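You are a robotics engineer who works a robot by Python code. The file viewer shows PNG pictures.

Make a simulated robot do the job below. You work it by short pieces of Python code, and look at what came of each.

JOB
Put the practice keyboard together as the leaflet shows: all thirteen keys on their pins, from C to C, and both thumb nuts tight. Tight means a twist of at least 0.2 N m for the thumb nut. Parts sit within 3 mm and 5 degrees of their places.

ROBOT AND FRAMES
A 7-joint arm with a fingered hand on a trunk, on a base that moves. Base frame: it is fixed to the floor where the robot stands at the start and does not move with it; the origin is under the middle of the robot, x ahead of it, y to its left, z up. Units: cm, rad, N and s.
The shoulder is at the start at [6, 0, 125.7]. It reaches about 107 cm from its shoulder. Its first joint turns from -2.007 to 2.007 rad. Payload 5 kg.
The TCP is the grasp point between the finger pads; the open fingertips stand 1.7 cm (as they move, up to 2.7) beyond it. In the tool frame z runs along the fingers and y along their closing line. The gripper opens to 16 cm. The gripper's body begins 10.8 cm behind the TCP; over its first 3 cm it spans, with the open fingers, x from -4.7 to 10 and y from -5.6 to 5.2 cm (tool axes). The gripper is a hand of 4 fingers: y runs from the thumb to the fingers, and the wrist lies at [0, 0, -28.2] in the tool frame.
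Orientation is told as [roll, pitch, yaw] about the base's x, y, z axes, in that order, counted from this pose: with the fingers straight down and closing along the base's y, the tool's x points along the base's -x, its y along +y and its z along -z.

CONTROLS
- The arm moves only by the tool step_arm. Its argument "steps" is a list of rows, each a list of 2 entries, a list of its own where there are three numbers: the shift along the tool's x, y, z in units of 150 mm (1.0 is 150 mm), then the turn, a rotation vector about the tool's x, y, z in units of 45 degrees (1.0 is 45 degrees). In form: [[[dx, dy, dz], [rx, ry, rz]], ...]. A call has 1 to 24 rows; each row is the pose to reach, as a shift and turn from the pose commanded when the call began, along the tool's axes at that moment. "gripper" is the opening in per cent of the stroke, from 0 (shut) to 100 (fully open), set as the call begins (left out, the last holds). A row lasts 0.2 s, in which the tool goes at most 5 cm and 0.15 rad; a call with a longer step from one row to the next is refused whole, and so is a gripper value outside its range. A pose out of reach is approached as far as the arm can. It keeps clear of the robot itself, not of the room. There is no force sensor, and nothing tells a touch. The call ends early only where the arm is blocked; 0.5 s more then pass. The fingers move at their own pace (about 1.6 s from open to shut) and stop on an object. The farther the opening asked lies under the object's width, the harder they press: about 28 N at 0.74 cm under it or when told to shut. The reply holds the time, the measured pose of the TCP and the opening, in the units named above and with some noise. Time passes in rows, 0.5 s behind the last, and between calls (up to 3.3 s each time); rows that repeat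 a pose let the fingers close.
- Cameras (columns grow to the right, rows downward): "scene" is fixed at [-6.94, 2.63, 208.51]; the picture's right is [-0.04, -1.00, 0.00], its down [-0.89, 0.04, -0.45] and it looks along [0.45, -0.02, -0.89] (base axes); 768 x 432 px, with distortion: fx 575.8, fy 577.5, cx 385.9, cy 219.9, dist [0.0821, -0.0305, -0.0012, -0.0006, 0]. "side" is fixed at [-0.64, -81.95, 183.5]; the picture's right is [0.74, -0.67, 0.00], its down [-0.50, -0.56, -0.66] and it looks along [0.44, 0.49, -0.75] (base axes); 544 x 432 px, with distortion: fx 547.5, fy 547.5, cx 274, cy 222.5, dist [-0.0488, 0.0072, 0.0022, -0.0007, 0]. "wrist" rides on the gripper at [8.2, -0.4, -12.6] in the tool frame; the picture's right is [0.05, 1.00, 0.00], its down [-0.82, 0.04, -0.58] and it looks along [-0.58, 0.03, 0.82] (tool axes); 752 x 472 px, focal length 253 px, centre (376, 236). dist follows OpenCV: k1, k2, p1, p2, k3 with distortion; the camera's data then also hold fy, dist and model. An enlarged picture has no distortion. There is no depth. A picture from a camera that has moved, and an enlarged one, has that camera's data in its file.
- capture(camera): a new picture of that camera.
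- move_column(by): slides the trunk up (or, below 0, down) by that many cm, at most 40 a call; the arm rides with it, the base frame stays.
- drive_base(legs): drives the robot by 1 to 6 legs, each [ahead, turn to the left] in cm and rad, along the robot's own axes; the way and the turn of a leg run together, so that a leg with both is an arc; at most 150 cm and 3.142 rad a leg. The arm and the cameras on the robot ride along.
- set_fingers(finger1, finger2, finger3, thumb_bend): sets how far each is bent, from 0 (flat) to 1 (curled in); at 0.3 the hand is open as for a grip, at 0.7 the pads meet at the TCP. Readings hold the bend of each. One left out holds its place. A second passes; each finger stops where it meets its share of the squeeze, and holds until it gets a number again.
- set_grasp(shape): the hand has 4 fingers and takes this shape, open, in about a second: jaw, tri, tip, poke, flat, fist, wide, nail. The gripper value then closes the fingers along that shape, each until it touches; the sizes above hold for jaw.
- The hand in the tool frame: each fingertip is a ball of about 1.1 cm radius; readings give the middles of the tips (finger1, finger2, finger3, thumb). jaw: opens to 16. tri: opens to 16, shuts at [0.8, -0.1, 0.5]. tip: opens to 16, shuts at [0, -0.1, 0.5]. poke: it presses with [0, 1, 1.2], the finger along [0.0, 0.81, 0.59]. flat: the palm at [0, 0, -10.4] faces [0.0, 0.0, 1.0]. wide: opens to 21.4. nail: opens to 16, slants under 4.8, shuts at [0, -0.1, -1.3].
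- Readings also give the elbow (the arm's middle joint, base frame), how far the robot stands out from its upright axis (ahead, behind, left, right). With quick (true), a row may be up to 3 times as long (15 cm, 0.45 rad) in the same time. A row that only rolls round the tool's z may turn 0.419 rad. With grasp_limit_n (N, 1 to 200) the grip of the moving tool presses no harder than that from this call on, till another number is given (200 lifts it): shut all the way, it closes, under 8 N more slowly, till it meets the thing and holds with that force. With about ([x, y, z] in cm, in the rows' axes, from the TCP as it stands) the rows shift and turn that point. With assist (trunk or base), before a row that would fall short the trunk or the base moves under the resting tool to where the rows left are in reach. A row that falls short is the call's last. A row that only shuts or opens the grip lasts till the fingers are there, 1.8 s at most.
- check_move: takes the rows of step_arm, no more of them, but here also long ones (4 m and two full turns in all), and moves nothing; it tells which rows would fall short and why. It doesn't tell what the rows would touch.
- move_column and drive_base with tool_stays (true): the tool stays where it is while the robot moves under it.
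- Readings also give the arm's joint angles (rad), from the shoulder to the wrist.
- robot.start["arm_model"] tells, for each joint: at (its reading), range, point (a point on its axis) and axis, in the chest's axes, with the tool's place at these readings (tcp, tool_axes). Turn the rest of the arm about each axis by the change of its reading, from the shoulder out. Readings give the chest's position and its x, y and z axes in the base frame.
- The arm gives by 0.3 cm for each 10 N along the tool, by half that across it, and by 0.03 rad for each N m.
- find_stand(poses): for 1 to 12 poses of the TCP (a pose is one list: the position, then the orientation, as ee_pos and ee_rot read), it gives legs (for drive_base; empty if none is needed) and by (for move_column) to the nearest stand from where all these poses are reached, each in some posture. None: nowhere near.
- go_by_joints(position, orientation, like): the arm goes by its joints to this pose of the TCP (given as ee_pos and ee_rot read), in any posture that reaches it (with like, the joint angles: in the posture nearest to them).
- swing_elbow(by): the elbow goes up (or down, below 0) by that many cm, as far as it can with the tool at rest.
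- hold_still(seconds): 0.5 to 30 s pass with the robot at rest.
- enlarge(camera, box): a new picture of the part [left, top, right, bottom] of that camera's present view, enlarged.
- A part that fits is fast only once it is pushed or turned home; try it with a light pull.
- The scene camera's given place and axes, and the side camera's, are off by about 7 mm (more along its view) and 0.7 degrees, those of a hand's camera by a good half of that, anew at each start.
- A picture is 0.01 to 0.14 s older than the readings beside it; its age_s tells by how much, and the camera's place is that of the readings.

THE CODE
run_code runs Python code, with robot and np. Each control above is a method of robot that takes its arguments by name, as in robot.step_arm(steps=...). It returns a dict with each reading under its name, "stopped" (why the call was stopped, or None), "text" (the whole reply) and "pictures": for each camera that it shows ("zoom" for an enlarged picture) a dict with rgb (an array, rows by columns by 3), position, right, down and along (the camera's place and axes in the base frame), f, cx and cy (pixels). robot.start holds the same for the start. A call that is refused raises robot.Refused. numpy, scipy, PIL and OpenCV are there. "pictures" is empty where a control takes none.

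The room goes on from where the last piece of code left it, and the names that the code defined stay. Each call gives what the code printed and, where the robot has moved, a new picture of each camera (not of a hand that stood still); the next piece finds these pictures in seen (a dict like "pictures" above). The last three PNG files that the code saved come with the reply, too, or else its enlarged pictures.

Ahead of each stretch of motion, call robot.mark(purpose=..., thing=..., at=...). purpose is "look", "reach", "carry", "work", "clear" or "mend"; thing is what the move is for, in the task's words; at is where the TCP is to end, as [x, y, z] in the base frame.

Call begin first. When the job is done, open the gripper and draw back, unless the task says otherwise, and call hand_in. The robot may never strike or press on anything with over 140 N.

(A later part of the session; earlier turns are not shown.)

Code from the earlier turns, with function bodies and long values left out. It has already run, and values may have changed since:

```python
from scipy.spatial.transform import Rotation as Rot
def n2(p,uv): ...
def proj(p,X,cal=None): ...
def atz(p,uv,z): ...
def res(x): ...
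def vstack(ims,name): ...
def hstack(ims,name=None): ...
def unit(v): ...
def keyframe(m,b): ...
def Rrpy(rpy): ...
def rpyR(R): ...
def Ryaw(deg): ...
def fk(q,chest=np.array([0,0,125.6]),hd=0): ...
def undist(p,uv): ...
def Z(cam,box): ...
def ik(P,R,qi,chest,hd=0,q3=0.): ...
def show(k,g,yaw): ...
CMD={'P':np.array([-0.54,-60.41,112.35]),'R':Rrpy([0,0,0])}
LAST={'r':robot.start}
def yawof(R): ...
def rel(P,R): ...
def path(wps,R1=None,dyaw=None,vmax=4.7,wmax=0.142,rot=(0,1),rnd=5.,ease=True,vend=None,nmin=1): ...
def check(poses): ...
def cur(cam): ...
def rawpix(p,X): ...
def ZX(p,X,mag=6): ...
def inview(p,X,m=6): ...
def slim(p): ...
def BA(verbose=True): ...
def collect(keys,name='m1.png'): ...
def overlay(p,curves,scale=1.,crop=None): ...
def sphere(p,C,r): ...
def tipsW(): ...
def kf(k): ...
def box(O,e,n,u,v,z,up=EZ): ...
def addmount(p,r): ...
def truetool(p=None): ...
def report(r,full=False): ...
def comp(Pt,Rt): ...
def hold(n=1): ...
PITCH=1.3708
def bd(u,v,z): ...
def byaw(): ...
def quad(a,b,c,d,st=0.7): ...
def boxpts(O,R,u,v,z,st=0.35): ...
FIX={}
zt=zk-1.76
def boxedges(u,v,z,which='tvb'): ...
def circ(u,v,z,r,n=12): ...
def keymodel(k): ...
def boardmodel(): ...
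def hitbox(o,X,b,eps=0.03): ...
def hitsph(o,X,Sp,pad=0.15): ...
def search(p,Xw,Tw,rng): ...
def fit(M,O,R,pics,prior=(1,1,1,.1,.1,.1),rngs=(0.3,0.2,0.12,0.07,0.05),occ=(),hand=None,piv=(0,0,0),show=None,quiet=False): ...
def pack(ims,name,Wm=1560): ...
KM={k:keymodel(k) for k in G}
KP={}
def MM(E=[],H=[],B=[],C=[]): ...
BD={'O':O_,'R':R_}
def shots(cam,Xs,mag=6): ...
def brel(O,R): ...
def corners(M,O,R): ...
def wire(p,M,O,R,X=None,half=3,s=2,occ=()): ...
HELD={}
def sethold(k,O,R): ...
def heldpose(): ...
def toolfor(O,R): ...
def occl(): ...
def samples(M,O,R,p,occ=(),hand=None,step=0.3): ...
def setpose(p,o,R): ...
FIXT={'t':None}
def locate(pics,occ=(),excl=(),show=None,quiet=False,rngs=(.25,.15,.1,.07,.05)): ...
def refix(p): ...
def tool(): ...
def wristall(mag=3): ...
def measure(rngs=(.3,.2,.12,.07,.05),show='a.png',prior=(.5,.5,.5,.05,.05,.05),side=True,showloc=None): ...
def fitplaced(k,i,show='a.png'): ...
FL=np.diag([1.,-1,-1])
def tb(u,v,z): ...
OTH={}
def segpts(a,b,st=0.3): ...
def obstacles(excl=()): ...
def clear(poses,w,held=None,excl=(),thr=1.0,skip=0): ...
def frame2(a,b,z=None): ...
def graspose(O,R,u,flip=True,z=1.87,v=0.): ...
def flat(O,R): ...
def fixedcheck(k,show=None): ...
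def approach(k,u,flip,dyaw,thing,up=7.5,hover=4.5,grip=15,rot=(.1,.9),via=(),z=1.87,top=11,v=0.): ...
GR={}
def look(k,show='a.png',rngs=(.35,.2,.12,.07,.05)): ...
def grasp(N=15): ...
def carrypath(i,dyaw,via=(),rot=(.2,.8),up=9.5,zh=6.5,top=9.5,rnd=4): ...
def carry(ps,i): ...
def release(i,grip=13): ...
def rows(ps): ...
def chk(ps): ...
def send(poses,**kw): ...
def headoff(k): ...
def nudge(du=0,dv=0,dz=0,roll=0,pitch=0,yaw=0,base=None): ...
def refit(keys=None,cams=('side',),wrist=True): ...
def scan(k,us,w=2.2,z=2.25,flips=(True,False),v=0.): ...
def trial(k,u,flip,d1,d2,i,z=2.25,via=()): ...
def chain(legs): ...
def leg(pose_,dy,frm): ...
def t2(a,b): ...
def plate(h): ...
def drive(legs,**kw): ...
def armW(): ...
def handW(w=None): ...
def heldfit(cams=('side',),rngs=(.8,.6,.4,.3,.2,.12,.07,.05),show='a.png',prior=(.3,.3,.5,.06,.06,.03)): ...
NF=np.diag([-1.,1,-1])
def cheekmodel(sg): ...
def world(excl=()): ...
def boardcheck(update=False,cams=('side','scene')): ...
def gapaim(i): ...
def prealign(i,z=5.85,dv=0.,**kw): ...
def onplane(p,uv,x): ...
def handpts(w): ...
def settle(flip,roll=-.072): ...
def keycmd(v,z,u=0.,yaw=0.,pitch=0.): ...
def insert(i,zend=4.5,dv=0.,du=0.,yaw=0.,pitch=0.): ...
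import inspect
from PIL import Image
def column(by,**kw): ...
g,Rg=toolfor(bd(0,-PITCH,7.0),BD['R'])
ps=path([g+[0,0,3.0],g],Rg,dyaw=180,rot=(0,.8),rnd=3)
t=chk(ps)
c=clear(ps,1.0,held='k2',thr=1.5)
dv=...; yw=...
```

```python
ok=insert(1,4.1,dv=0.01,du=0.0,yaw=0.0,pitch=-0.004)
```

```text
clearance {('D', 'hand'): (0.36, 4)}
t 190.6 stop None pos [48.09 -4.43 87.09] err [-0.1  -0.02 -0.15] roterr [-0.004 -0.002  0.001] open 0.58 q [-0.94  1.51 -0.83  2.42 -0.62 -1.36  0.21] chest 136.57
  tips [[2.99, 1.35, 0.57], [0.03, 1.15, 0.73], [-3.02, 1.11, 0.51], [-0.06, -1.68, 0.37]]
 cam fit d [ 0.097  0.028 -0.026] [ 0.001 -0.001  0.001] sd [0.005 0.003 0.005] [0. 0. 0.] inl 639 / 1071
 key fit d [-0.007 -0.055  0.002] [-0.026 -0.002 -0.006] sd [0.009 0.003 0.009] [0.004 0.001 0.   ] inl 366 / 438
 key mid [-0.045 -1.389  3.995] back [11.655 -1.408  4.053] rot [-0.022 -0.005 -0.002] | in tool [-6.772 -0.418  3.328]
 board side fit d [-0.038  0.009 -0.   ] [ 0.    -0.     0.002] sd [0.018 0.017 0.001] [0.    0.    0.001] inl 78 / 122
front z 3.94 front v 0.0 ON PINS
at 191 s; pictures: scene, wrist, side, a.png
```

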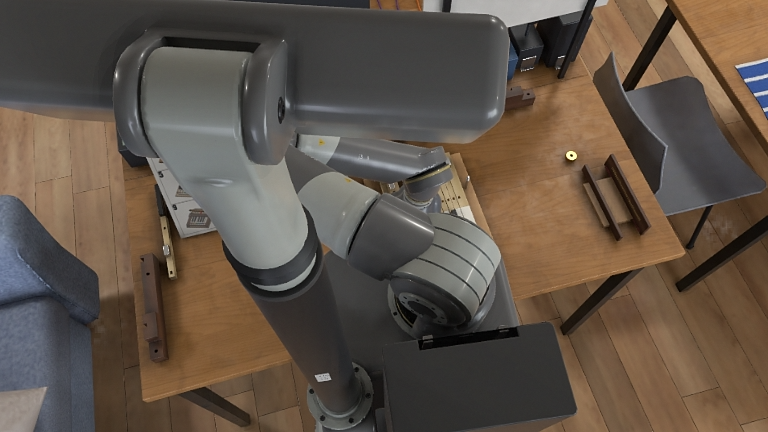

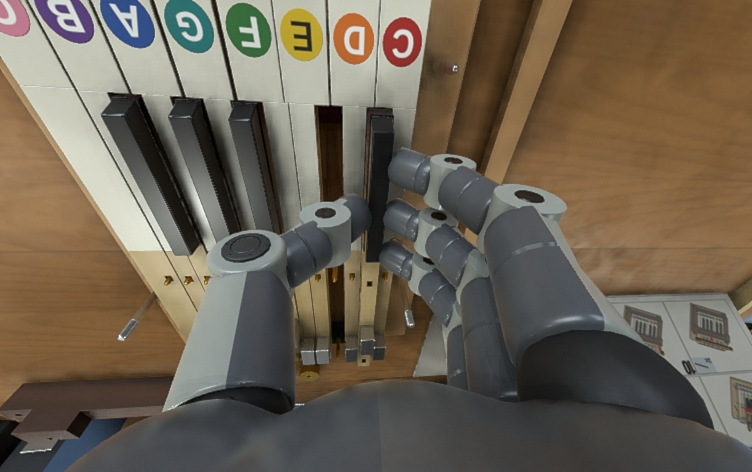

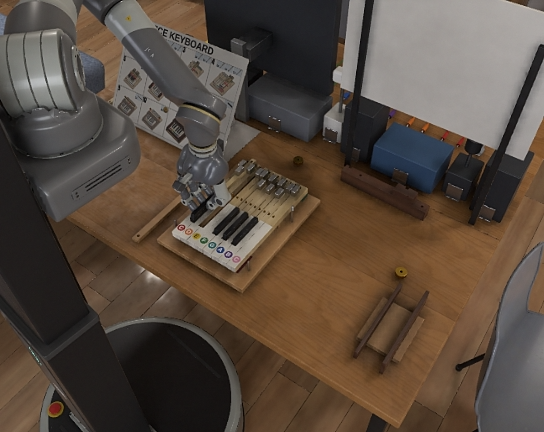

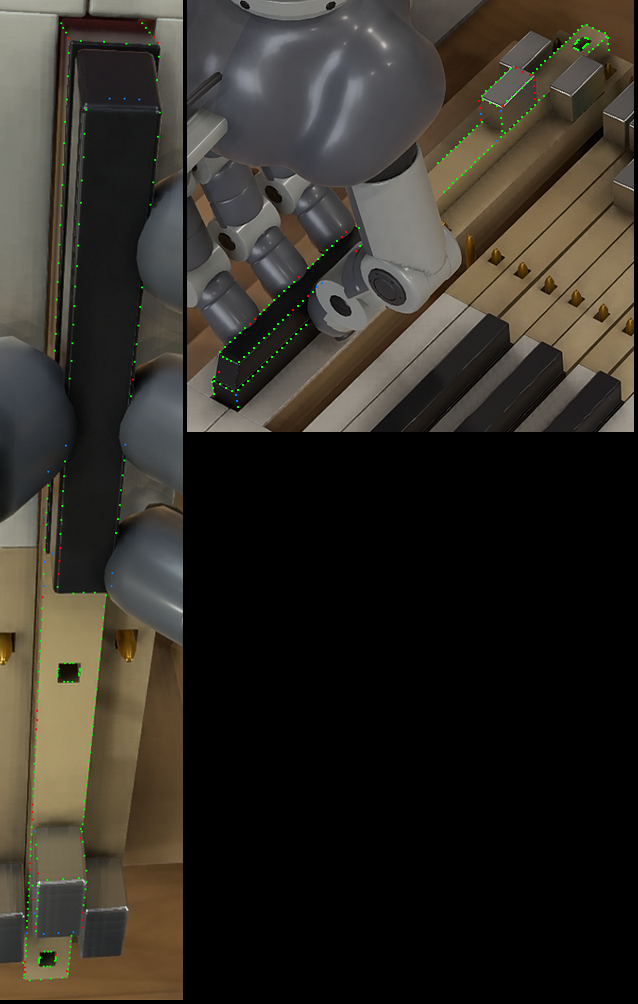

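```python
release(1,grip=13)
fixedcheck('k1',show='a.png')
for z in (2.3,):
    scan('k1',[-6.9,-1.3,1.2,2,3,3.5,4,4.5,5,6.5,8,9.5],w=2.1,z=z)
print(KP['k1'][1].T@(OTH['cL'][0]-KP['k1'][0]),KP['k1'][1].T@(FIX['leafBL']-KP['k1'][0]),KP['k1'][1].T@(FIX['leafTL']-KP['k1'][0]))
```

```text
t 191.7 stop None pos [48.1  -4.42 87.08] err [-0.09 -0.02 -0.17] roterr [-0.003 -0.004  0.002] open 2.15 q [-0.94  1.51 -0.83  2.42 -0.62 -1.36  0.21] chest 136.59
  tips [[3.01, 2.12, 0.55], [-0.04, 2.01, 0.61], [-2.95, 2.02, 0.62], [-0.04, -2.31, 0.31]]
fit d [-0.064  0.031  0.057] [-0.026  0.002 -0.   ] sd [0.011 0.003 0.011] [0.004 0.001 0.   ] inl 328 / 405
placed k2 [-0.068 -0.015  3.038] [-0.026  0.002 -0.   ]
k1 fixed cams fit d [0.    0.007 0.003] [-0. -0.  0.] sd [0.011 0.007 0.009] [0.003 0.001 0.001] inl 348 / 514
k1 flip True [(-6.9, -2.15, 'leaflet'), (-1.3, -1.41, 'leaflet'), (1.2, -1.17, 'leaflet'), (2, -1.03, 'leaflet'), (3, -0.67, 'cL'), (3.5, -1.08, 'cL'), (4, -1.08, 'cL'), (4.5, -1.09, 'cL'), (5, -1.09, 'cL'), (6.5, -1.09, 'cL'), (8, -1.09, 'cL'), (9.5, -1.09, 'cL')]
k1 flip False [(-6.9, -1.76, 'leaflet'), (-1.3, -1.11, 'leaflet'), (1.2, -1.15, 'leaflet'), (2, -1.05, 'leaflet'), (3, -0.93, 'leaflet'), (3.5, -0.97, 'leaflet'), (4, -0.96, 'leaflet'), (4.5, -0.92, 'leaflet'), (5, -0.98, 'leaflet'), (6.5, -1.24, 'cL'), (8, -1.21, 'cL'), (9.5, -1.19, 'cL')]
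[11.473 -4.424  0.016] [3.106 3.192 0.897] [-12.465   3.392  26.203]
at 192 s; pictures: scene, wrist, side, c.png, a.png
```

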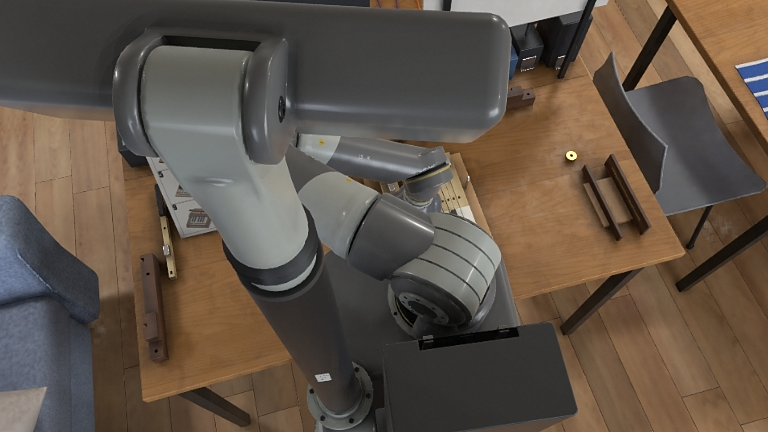

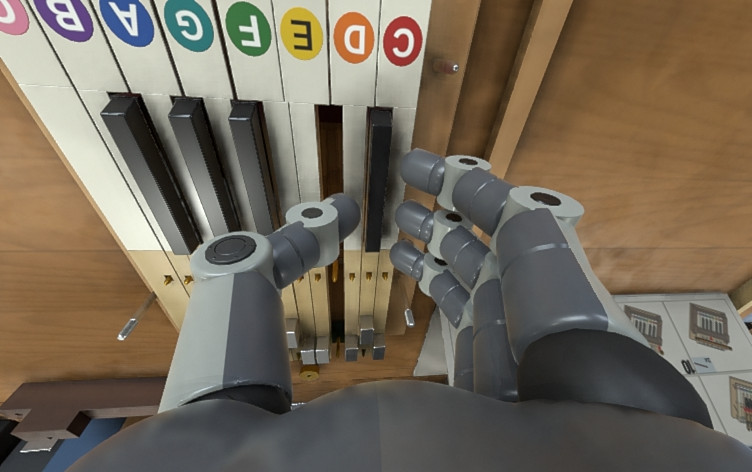

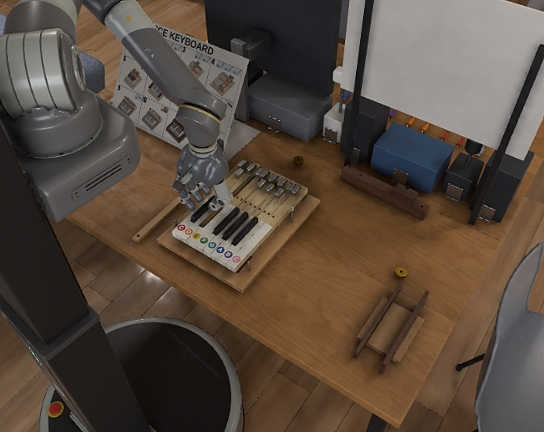

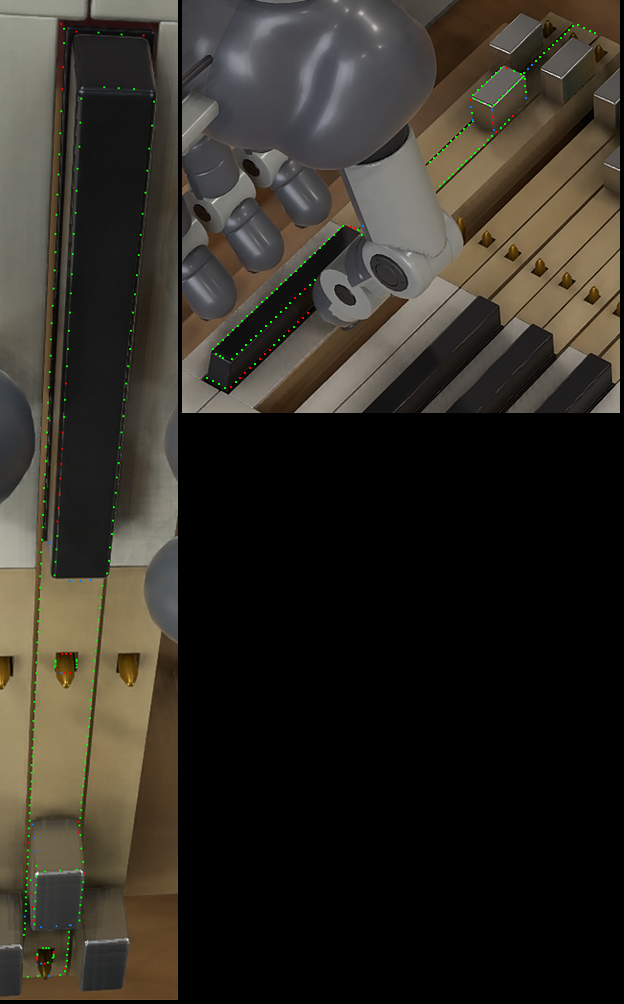

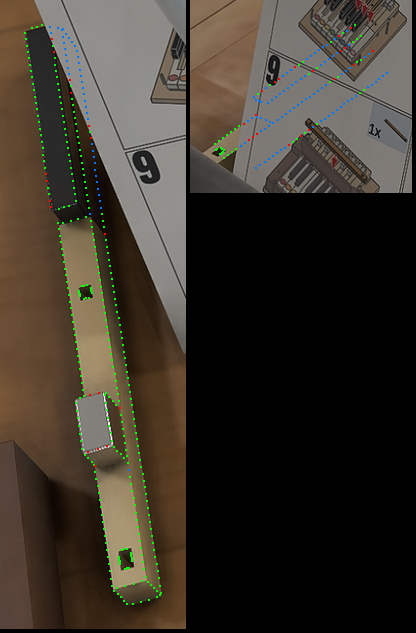

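```python
g,Rg=graspose(*flat(*KP['k1']),3.9,True,2.3);print(g,yawof(Rg))
ps=path([CMD['P']+[0,0,8],g+[-3,-3,11],g+[0,0,4.5]],Rg,dyaw=0,rot=(.1,.9),rnd=4);print(len(ps),chk(ps+[(g,Rg)]))
ps=path([CMD['P']+[0,0,8]]);print(chk(ps));clear(ps,2.1)
send(ps)
r=robot.set_grasp(shape='tip');LAST['r']=r;print(r['text'])
```

```text
[50.641 51.876 82.218] 14.390055132182653
16 every row is in reach
every row is in reach
clearance {('k2', 'hand'): (0.64, 1)}
t 193.0 stop None pos [48.   -4.6  94.98] err [-0.2  -0.2  -0.27] roterr [-0.004 -0.004  0.001] open 2.04 q [-1.    1.36 -1.02  2.54 -0.81 -1.4   0.26] chest 136.25
  tips [[3.01, 2.12, 0.55], [-0.04, 2.01, 0.61], [-2.95, 2.15, 0.7], [-0.04, -2.31, 0.31]]
time: 193.9
ee_pos: [47.98, -4.49, 94.89]
ee_rot: [0.093, -0.023, 0.236]
opening: 15.89
shape: tip
bend: [0.1, 0.31, 0.07, 0.32]
fingertips: [[3.02, 11.46, -0.66], [0.02, 8.96, 0.7], [-3.04, 11.92, -1.05], [-0.01, -8.69, 0.62]]
joint angles: [-1.002, 1.358, -1.014, 2.539, -0.81, -1.398, 0.26]
elbow: [40.84, 26.12, 142.61]
trunk travel left (down, up): [-97.5, 1.5]
robot x, y, heading: [14.57, -7.04, 0.092]
stands out: [39.9, 30.2, 38.7, 34.5]
chest position: [14.5, -6.89, 136.26]
chest axes: [[0.9952, 0.0984, -0.0001], [-0.0984, 0.9952, -0.0001], [0.0, 0.0001, 1.0]]
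at 194 s; pictures: scene, wrist, side
```

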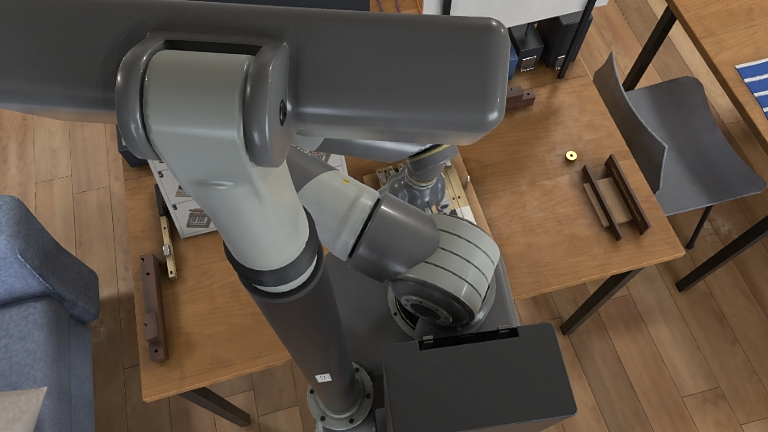

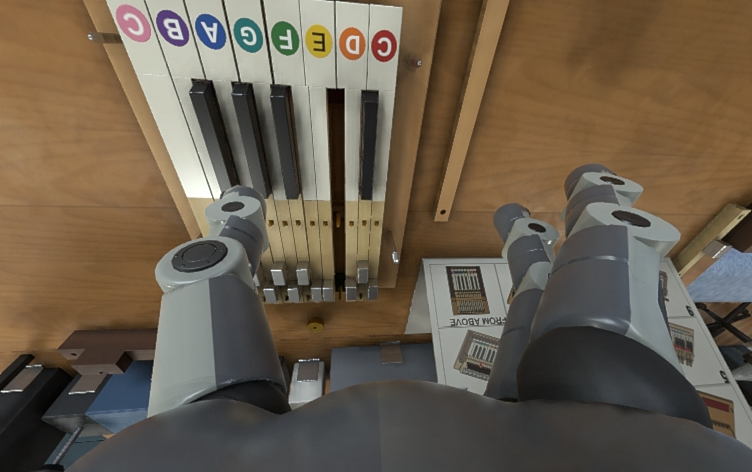

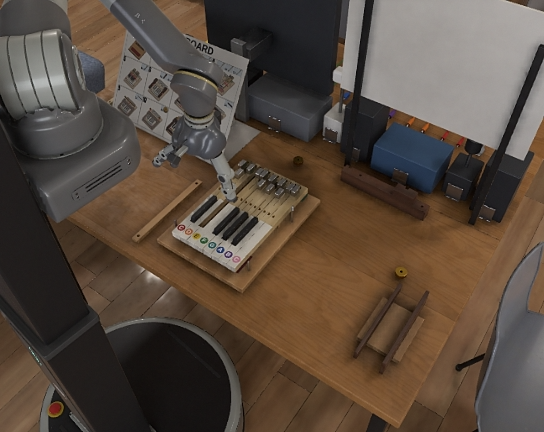

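```python
_handpts_jaw=handpts
SHAPE={'s':'tip'}
def handpts(w):
    if SHAPE['s']=='jaw': return _handpts_jaw(w)
    out=[];y=w/2+1.06
    def seg(a,b,r,n=5): out.extend([np.r_[np.array(a)+(np.array(b)-np.array(a))*t,r] for t in np.linspace(0,1,n)])
    for x in(3,0,-3):
        if x==0: seg((x,y,.92),(x,y+1.84,-1.09),1.08);seg((x,y+1.84,-1.09),(x,y+3.15,-4.85),1.2);seg((x,y+3.15,-4.85),(x,3.8,-11),1.3)
        else: seg((x,12.2,-.9),(x,11.6,-3.6),1.15);seg((x,11.6,-3.6),(x,9.3,-6.9),1.25);seg((x,9.3,-6.9),(x,3.8,-11),1.35)
    y+=.2;seg((0,-y,.78),(0,-y-1.11,-1.55),1.25);seg((0,-y-1.11,-1.55),(0,-y-3.65,-4.5),1.35);seg((0,-y-3.65,-4.5),(0,-4,-11),1.5)
    for x in(-2.2,2.2):
        for yy in(-3,3): out.append([x,yy,-13.3,2.9])
    out.append([8.8,-.3,-13.5,1.9]);seg((0,0,-18),(0,0,-30),4.6)
    return np.array(out)
scan('k1',[3.5,3.9,4.3,4.7,5.1],w=2.1,z=2.3,flips=(True,))
g,Rg=graspose(*flat(*KP['k1']),4.3,True,2.3)
ps=path([g+[-3,-6,11],g+[0,0,4.5]],Rg,dyaw=0,rot=(.1,.9),rnd=5);t=chk(ps+[(g,Rg)]);print(len(ps),t)
c=clear(ps[:8],16,excl=['k1'],thr=3);c=clear(ps+[(g,Rg)],2.1,excl=['k1'],thr=2)
```

```text
k1 flip True [(3.5, -0.11, 'leaflet'), (3.9, 0.13, 'leaflet'), (4.3, 0.39, 'leaflet'), (4.7, 0.62, 'cL'), (5.1, 0.22, 'cL')]
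15 every row is in reach
clearance {}
clearance {('cL', 'hand'): (1.02, 16), ('leaflet', 'hand'): (0.39, 16)}
at 194 s; pictures: scene, wrist, side
```

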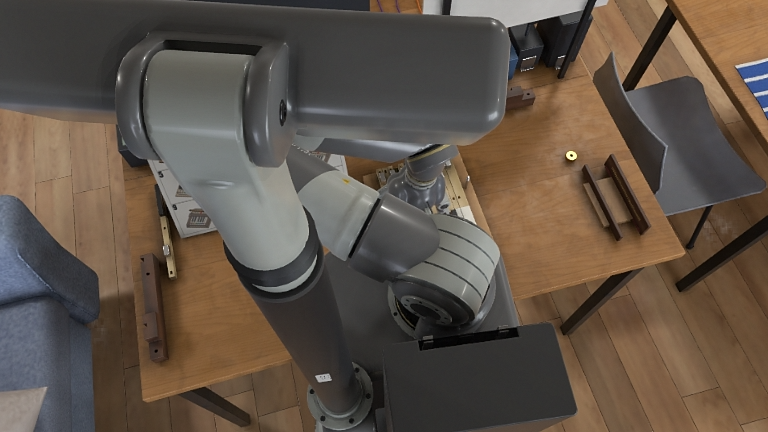

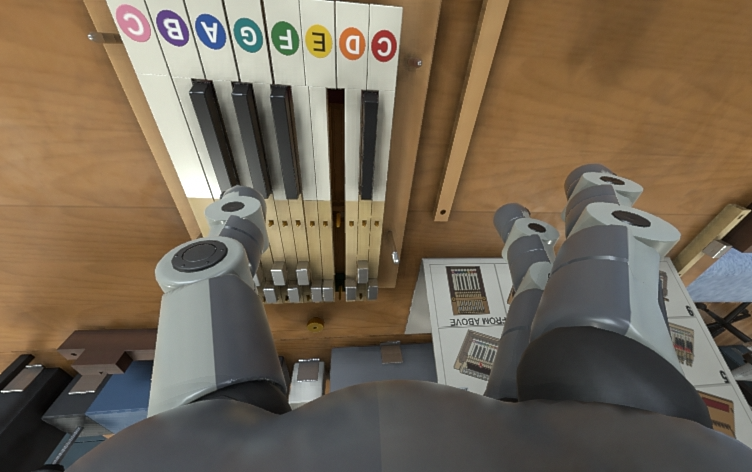

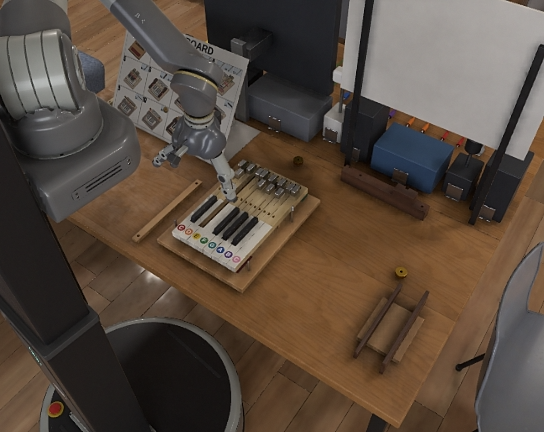

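```python
robot.mark(purpose='reach',thing='black key',at=list(g));send(ps,gripper=13)
GR.update(k='k1',u=4.3,flip=True,z=2.3,v=0.,thing='black key');look('k1');print(LAST['r']['elbow'])
p=refix(ZX(cur('wrist'),FIX['leafBL'],3));Image.fromarray(p['rgb']).save('b.png');print(proj(p,FIX['leafBL'][None]))
```

```text
t 197.4 stop None pos [50.04 51.79 86.39] err [-0.21  0.01 -0.33] roterr [-0.007 -0.003 -0.002] open 2.23 q [-1.46  1.48 -0.83  1.26 -1.59 -1.05  2.03] chest 136.87
  tips [[2.96, 12.36, -1.31], [-0.02, 1.98, 0.57], [-3.04, 12.51, -1.54], [0.0, -2.33, 0.4]]
 cam fit d [ 0.035  0.016 -0.024] [ 0.001 -0.     0.001] sd [0.017 0.019 0.038] [0.002 0.002 0.002] inl 51 / 62
 key fit d [-0.026 -0.021 -0.03 ] [ 0.    -0.001  0.   ] sd [0.006 0.004 0.013] [0.002 0.002 0.   ] inl 287 / 391
 true-cmd [-0.243 -0.01  -0.309] [-0.007 -0.003 -0.003]
[23.72, 32.59, 137.22]
[[376.833 236.959]]
at 197 s; pictures: scene, wrist, side, a.png, b.png
```

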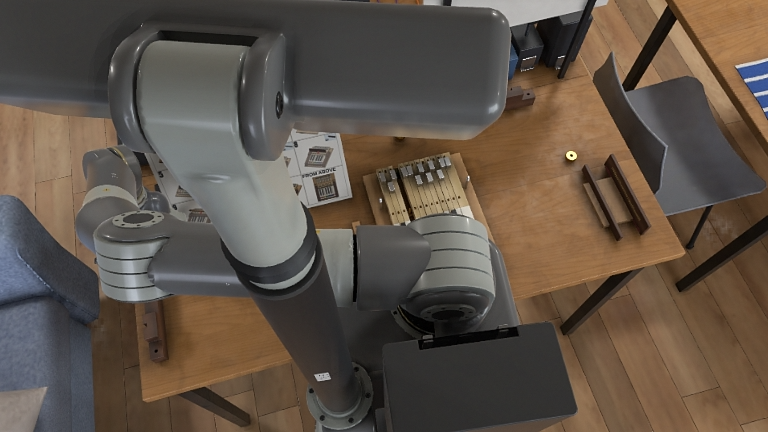

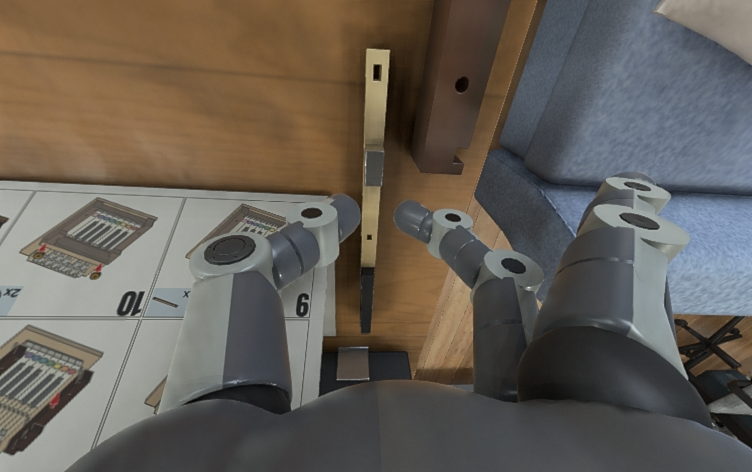

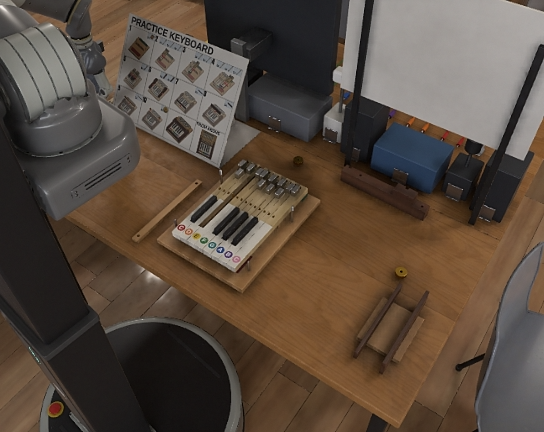

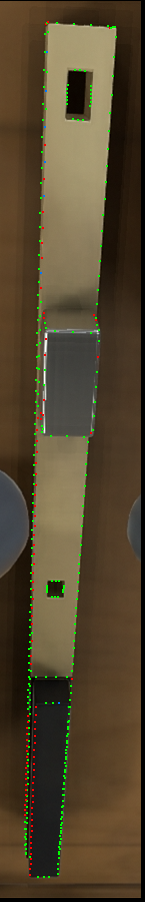

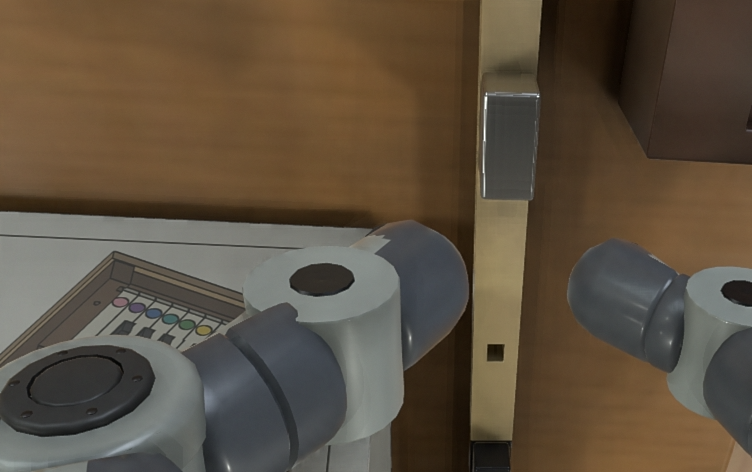

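```python
O,R=KP['k1'];K=lambda X:(R.T@(X-O)).round(2)
for z in (0.2,0.5,0.9):
    print(z,[K(atz(p,q,zt+z)) for q in [(370,228),(5,211)]])
pw=refix(cur('wrist'))
# side edge: intersect with leaflet plane
n=np.cross(FIX['leafBR']-FIX['leafBL'],FIX['leafTL']-FIX['leafBL']);n/=np.linalg.norm(n)
def atplane(p,q,X0,n):
    a,b=atz(p,q,80.),atz(p,q,90.);return a+(b-a)*((X0-a)@n)/((b-a)@n)
print(K(atplane(p,(391,468),FIX['leafBL'],n)),K(atplane(p,(392,430),FIX['leafBL'],n)),K(atplane(pw,(320,392),FIX['leafBL'],n)),K(atplane(p,(370,228),FIX['leafBL'],n)))
print('cheek corner',K(atz(p,(646,157),zt+3.76)))
CLPIC=[refix(q) for q in shots('wrist',corners(KM['cL'],*OTH['cL']),3)]
fit(KM['cL'],*OTH['cL'],CLPIC,hand=handW(),prior=(.5,.5,.02,.003,.002,.05),show='a.png')
# centre of mass estimate
B=KM['k1']['B'];V=[np.prod([b[i][1]-b[i][0] for i in range(3)]) for b in B];U=[np.mean(b[0]) for b in B]
for rw,rm in((.45,11.3),(.6,11.3),(.6,7.8),(.7,7.8)):
    m=np.array(V)*[rw*1.3,rw,rm];print(m.sum().round(1),(m@U/m.sum()).round(2))
```

```text
0.2 [array([3.03, 3.46, 0.2 ]), array([ 3.28, 12.81,  0.15])]
0.5 [array([3.18, 3.43, 0.5 ]), array([ 3.43, 12.63,  0.45])]
0.9 [array([3.38, 3.38, 0.9 ]), array([ 3.62, 12.38,  0.85])]
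[-0.12  2.61  6.19] [0.36 2.62 5.41] [-3.73  3.2  12.1 ] [3.28 3.4  0.7 ]
cheek corner [ 6.6  -2.85  3.79]
fit d [-0.005 -0.007 -0.007] [-0.002 -0.     0.002] sd [0.009 0.007 0.016] [0.002 0.002 0.001] inl 102 / 118
75.1 3.29
85.4 2.75
71.7 2.04
78.6 1.75
at 197 s; pictures: a.png
```

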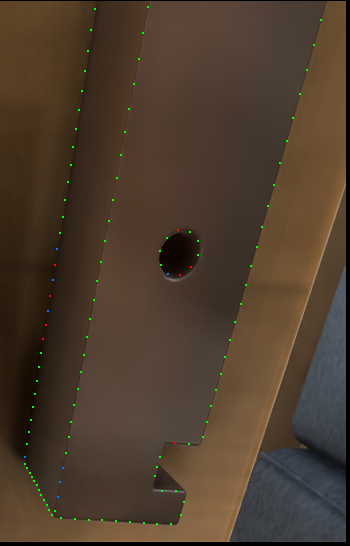

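```python
GR.update(u=3.95,v=-0.12)
grasp(24);print(LAST['r']['fingertips'],LAST['r']['bend'])
```

```text
t 198.5 stop None pos [50.7  52.04 82.25] err [-0.12  0.02 -0.27] roterr [-0.006  0.003 -0.002] open 2.15 q [-1.42  1.57 -0.8   1.16 -1.58 -1.02  2.03] chest 136.87
  tips [[2.98, 12.25, -1.21], [-0.04, 2.12, 0.56], [-3.04, 12.51, -1.54], [0.0, -2.33, 0.4]]
t 200.0 stop None pos [50.68 52.06 82.25] err [-0.14  0.04 -0.28] roterr [-0.006  0.003 -0.002] open 0.81 q [-1.42  1.57 -0.8   1.16 -1.58 -1.02  2.02] chest 136.87
  tips [[2.99, 11.0, -0.36], [0.05, 1.27, 0.6], [-2.93, 11.0, -0.43], [-0.03, -1.63, 0.42]]
 cam fit d [0.052 0.095 0.02 ] [ 0. -0. -0.] sd [0.013 0.017 0.03 ] [0.002 0.002 0.002] inl 41 / 56
 key fit d [-0.085 -0.245  0.018] [-0.028 -0.001  0.006] sd [0.008 0.006 0.012] [0.003 0.002 0.   ] inl 175 / 373
 in tool [-3.993 -0.063  2.277] [-0.04   0.005  0.005] true-cmd [-0.173 -0.062 -0.298]
[[2.99, 11.0, -0.36], [0.05, 1.27, 0.6], [-2.93, 11.0, -0.43], [-0.03, -1.63, 0.42]] [0.14, 0.69, 0.15, 0.68]
at 200 s; pictures: scene, wrist, side, a.png
```

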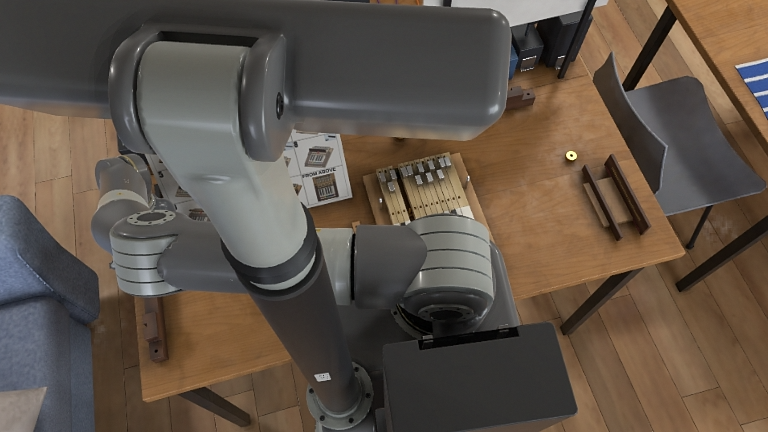

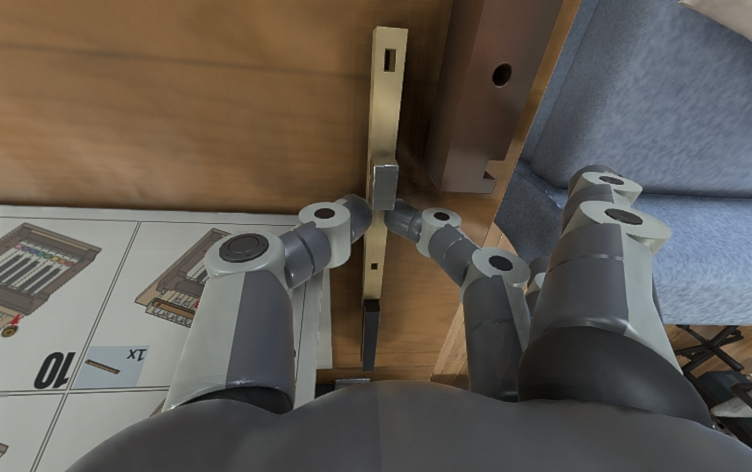

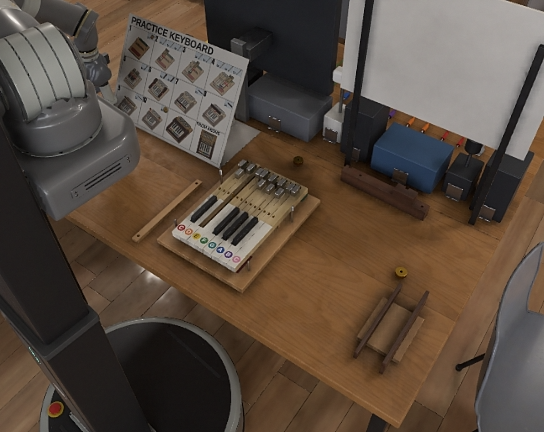

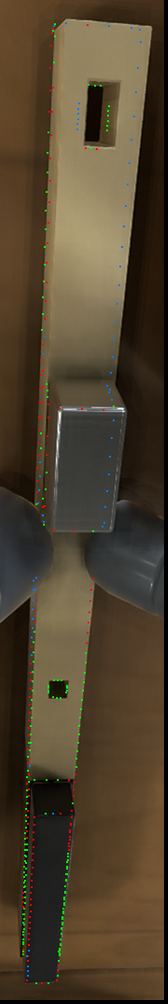

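```python
def heldfit(rngs=(.3,.2,.12,.07,.05),show='a.png',prior=(.3,.3,.05,.04,.02,.05),mag=3,dR=None,side=False,piv=None):
    k=HELD['k'];O,R=heldpose()
    piv=-HELD['R'].T@HELD['o'] if piv is None else np.array(piv,float)
    if dR is not None:
        R2=R@Rot.from_rotvec(dR).as_matrix();O=O+R@piv-R2@piv;R=R2
    cs=corners(KM[k],O,R)
    O,R=fit(KM[k],O,R,[refix(p) for p in shots('wrist',cs,mag)]+(shots('side',cs) if side else []),hand=handW(),prior=prior,rngs=rngs,show=show,piv=piv);sethold(k,O,R)
    F=FL if GR['flip'] else NF;print(' in tool',HELD['o'],Rot.from_matrix(F@HELD['R'].T).as_rotvec(),Rot.from_matrix(F@HELD['R']).as_rotvec());return O,R
heldfit(dR=[0,0,-.018],show='b.png')
g,Rg=toolfor(bd(0,-PITCH*3,7.0),BD['R']);print(g)
P=CMD['P'];ku=heldpose()[1][:,0]
for dy in(-182,178):
    a=P+[0,0,8.5];b=a+ku*13+[0,0,1]
    ps=path([a,b,np.r_[43,20,g[2]+3.3],g+[0,0,3.3],g],Rg,dyaw=dy,rot=(.25,.88),rnd=5);print(dy,len(ps),chk(ps));clear(ps,1.26,held='k1',thr=2.5)
```

```text
fit d [ 0.04  -0.074  0.081] [ 0.06  -0.007  0.008] sd [0.005 0.003 0.014] [0.002 0.002 0.   ] inl 262 / 343
 in tool [-3.937 -0.162  2.216] [-0.099 -0.002 -0.005] [ 0.099 -0.002 -0.005]
[59.163 -4.657 89.123]
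-182 31 every row is in reach
clearance {('cL', 'hand'): (1.73, 1), ('leaflet', 'hand'): (0.69, 1), ('cL', 'held'): (2.04, 1), ('leaflet', 'held'): (1.65, 5), ('E', 'held'): (0.72, 31), ('D', 'held'): (0.73, 31), ('k2', 'hand'): (1.13, 31), ('k2', 'held'): (1.77, 31), ('pins', 'held'): (1.52, 31), ('k5', 'hand'): (2.01, 31)}
178 30 every row is in reach
clearance {('cL', 'hand'): (1.74, 1), ('leaflet', 'hand'): (0.7, 1), ('cL', 'held'): (2.04, 1), ('leaflet', 'held'): (2.02, 5), ('E', 'held'): (0.72, 30), ('D', 'held'): (0.73, 30), ('k2', 'hand'): (1.13, 30), ('pins', 'held'): (1.52, 30), ('k2', 'held'): (1.77, 30), ('k5', 'hand'): (2.01, 30)}
at 200 s; pictures: scene, wrist, side, b.png
```

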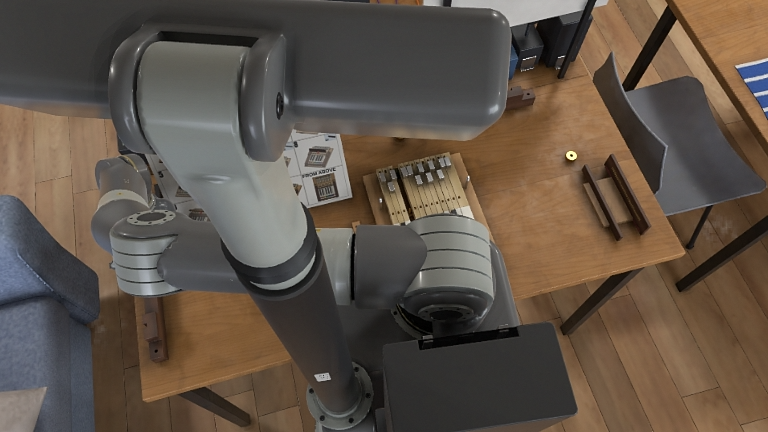

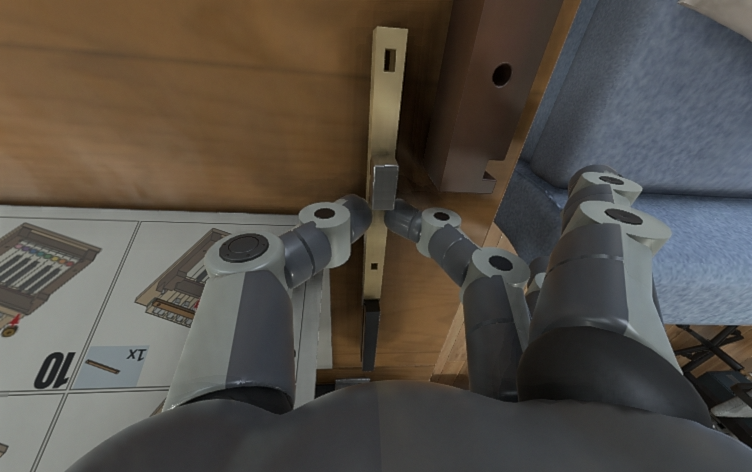

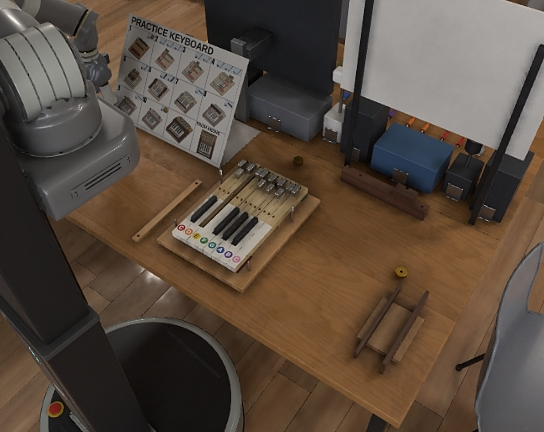

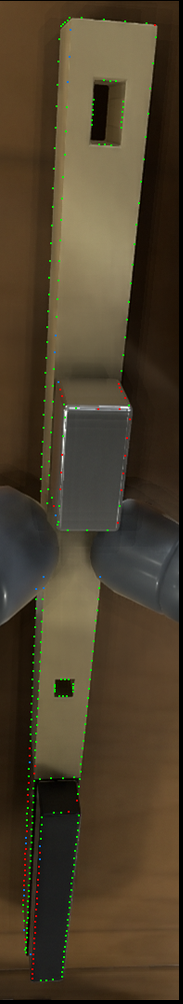

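```python
robot.mark(purpose='carry',thing='black key',at=list(g))
send(path([CMD['P']+[0,0,6]+ku*1.0]));FIXT['t']=None
O,R=heldfit(prior=(.1,.1,.1,.04,.1,.05),rngs=(.5,.3,.2,.12,.07,.05),show='b.png');print(O,rpyR(R))
```

```text
t 201.1 stop None pos [49.67 51.75 88.1 ] err [-0.19 -0.02 -0.43] roterr [-0.003  0.002 -0.003] open 0.81 q [-1.48  1.48 -0.85  1.29 -1.54 -1.08  2.01] chest 137.76
  tips [[2.96, 10.07, 0.3], [0.05, 1.27, 0.6], [-3.01, 9.44, 0.41], [-0.03, -1.63, 0.42]]
fit d [ 0.047  0.097 -0.004] [-0.001 -0.011  0.001] sd [0.005 0.003 0.013] [0.002 0.002 0.   ] inl 286 / 342
 in tool [-3.865 -0.256  2.255] [-0.098 -0.014 -0.004] [ 0.098 -0.014 -0.004]
[53.425 52.616 85.821] [3.114 0.018 0.248]
at 201 s; pictures: scene, wrist, side, b.png
```

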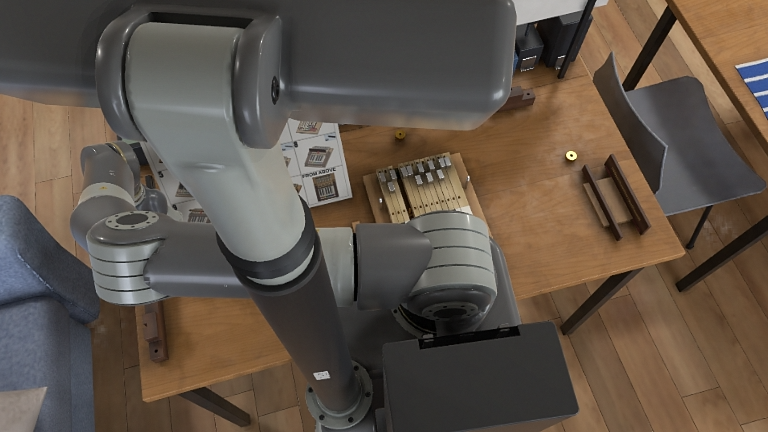

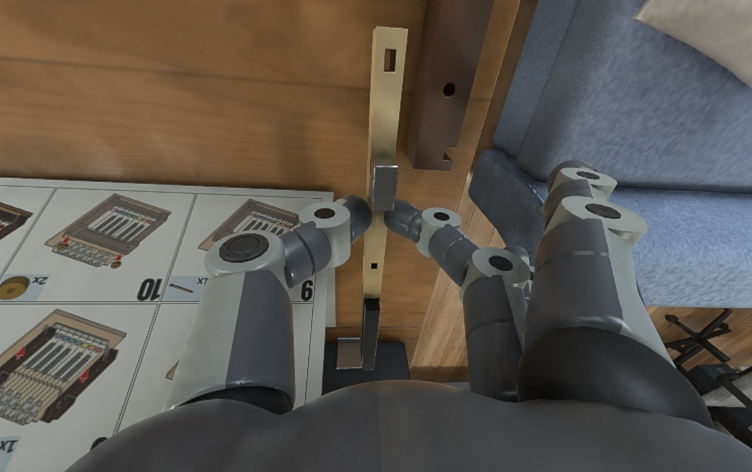

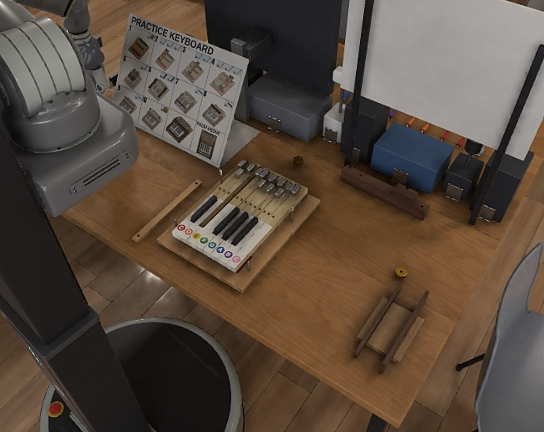

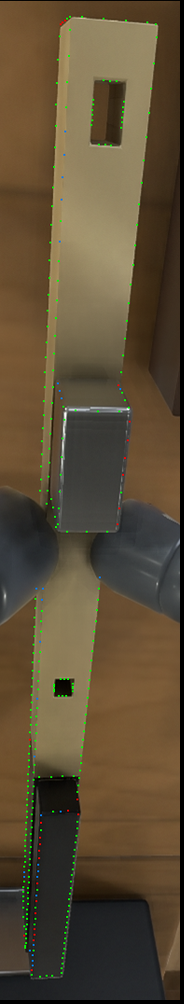

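```python
r=robot.capture(camera='wrist');print(r['text'])
```

```text
taken
at 201 s; pictures: none, as the robot has not moved
```

```python
g,Rg=toolfor(bd(0,-PITCH*3,7.2),BD['R']);P=CMD['P']
b=P+ku*12+[0,0,3.5]
psK=path([b,np.r_[43,20,g[2]+3.3],g+[0,0,3.3],g],Rg,dyaw=178,rot=(.1,.88),rnd=5);print(len(psK),chk(psK));c=clear(psK,1.26,held='k1',thr=2.5)
send(psK[:5]);print(LAST['r']['bend'])
```

```text
27 every row is in reach
clearance {('k2', 'hand'): (1.34, 27), ('E', 'held'): (0.92, 27), ('D', 'held'): (0.93, 27), ('k2', 'held'): (1.85, 27), ('k5', 'hand'): (2.12, 27), ('pins', 'held'): (1.72, 27)}
t 202.6 stop None pos [38.79 45.25 91.96] err [-0.14  0.13 -0.21] roterr [-0.004 -0.006  0.   ] open 0.81 q [-1.74  1.29 -0.83  1.73 -1.45 -0.99  1.42] chest 138.0
  tips [[2.95, 9.53, 0.36], [0.05, 1.27, 0.6], [-3.01, 9.44, 0.41], [-0.07, -1.56, 0.26]]
[0.26, 0.69, 0.27, 0.68]
at 203 s; pictures: scene, wrist, side
```

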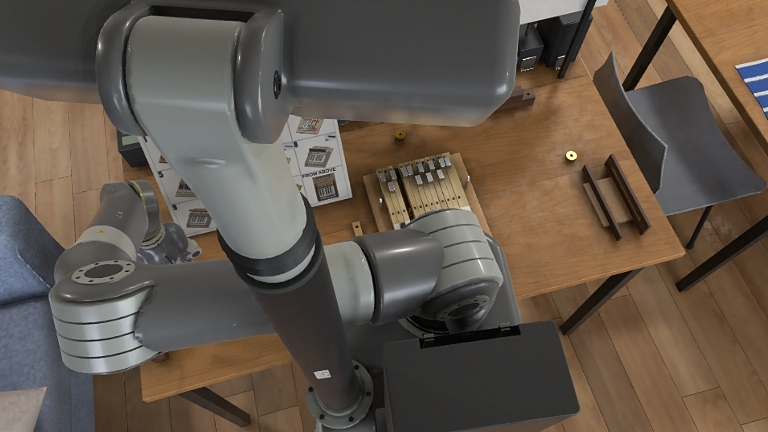

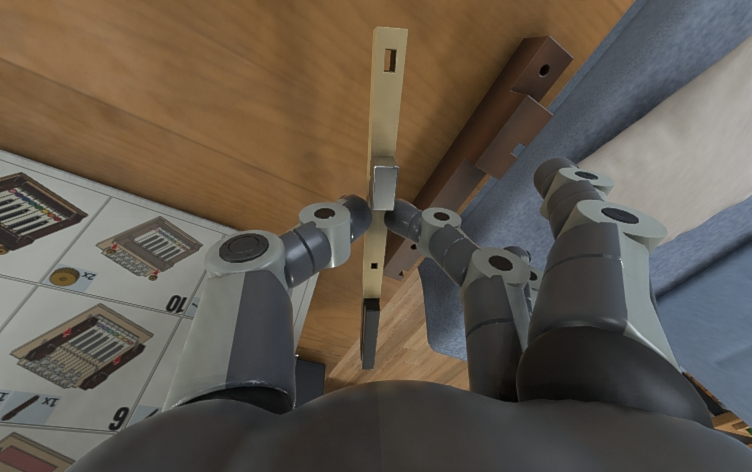

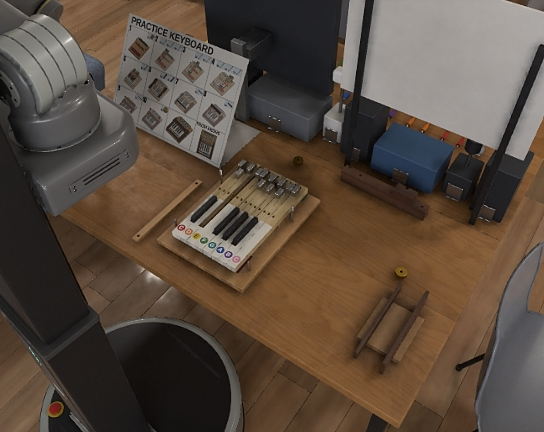

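```python
def handpts(w):
    if SHAPE['s']=='jaw': return _handpts_jaw(w)
    out=[];y=w/2+1.06
    def seg(a,b,r,n=5): out.extend([np.r_[np.array(a)+(np.array(b)-np.array(a))*t,r] for t in np.linspace(0,1,n)])
    T=LAST['r']['fingertips']
    for i,x in enumerate((3,0,-3)):
        if x==0: seg((x,y,.92),(x,y+1.84,-1.09),1.08);seg((x,y+1.84,-1.09),(x,y+3.15,-4.85),1.2);seg((x,y+3.15,-4.85),(x,3.8,-11),1.3)
        else:
            ty,tz=T[i][1],T[i][2]+.3;seg((x,ty,tz),(x,ty,tz-2.7),1.1);seg((x,ty,tz-2.7),(x,ty*.6+2.6,tz*.5-6.3),1.25);seg((x,ty*.6+2.6,tz*.5-6.3),(x,3.8,-11),1.35)
    y+=.2;seg((0,-y,.78),(0,-y-1.11,-1.55),1.25);seg((0,-y-1.11,-1.55),(0,-y-3.65,-4.5),1.35);seg((0,-y-3.65,-4.5),(0,-4,-11),1.5)
    for x in(-2.2,2.2):
        for yy in(-3,3): out.append([x,yy,-13.3,2.9])
    out.append([8.8,-.3,-13.5,1.9]);seg((0,0,-18),(0,0,-30),4.6)
    return np.array(out)
c=clear(psK[5:],1.26,held='k1',thr=2.5);t=chk(psK[5:]);print(t)
if c>.3 and 'every row' in t:
    send(psK[5:]);print(LAST['r']['elbow']);O,R=measure(rngs=(.4,.3,.2,.12,.07,.05));dv,yw=gapaim(3)
```

```text
clearance {('k2', 'hand'): (1.34, 22), ('E', 'held'): (0.92, 22), ('D', 'held'): (0.93, 22), ('k2', 'held'): (1.85, 22), ('k5', 'hand'): (2.12, 22), ('pins', 'held'): (1.72, 22), ('k4', 'hand'): (2.26, 22)}
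every row is in reach
t 207.5 stop None pos [59.04 -4.78 89.43] err [-0.1  -0.01  0.1 ] roterr [-0.006 -0.003 -0.006] open 0.8 q [-1.15  1.76 -1.12  2.17 -0.78 -1.45 -2.38] chest 137.4
  tips [[2.95, 9.53, 0.36], [0.05, 1.27, 0.6], [-3.01, 9.44, 0.41], [-0.07, -1.56, 0.26]]
[35.81, 28.45, 128.33]
 cam fit d [-0.066 -0.082  0.126] [-0.003  0.001 -0.001] sd [0.003 0.003 0.006] [0. 0. 0.] inl 893 / 1375
 key fit d [-0.067 -0.091 -0.002] [ 0.003  0.    -0.   ] sd [0.004 0.002 0.005] [0.002 0.001 0.   ] inl 498 / 617
 key mid [-0.098 -4.095  7.159] back [11.602 -4.154  7.192] rot [-0.    -0.003 -0.005] | in tool [-3.932 -0.172  2.266]
 board side fit d [-0.036 -0.007 -0.   ] [ 0.    -0.     0.001] sd [0.017 0.015 0.001] [0.    0.    0.001] inl 91 / 140
neighbours [[0.03, 0.04, 0.04], [0.04, 0.01, -0.02]] aim 0.021 -0.0011
at 207 s; pictures: scene, wrist, side, a.png
```

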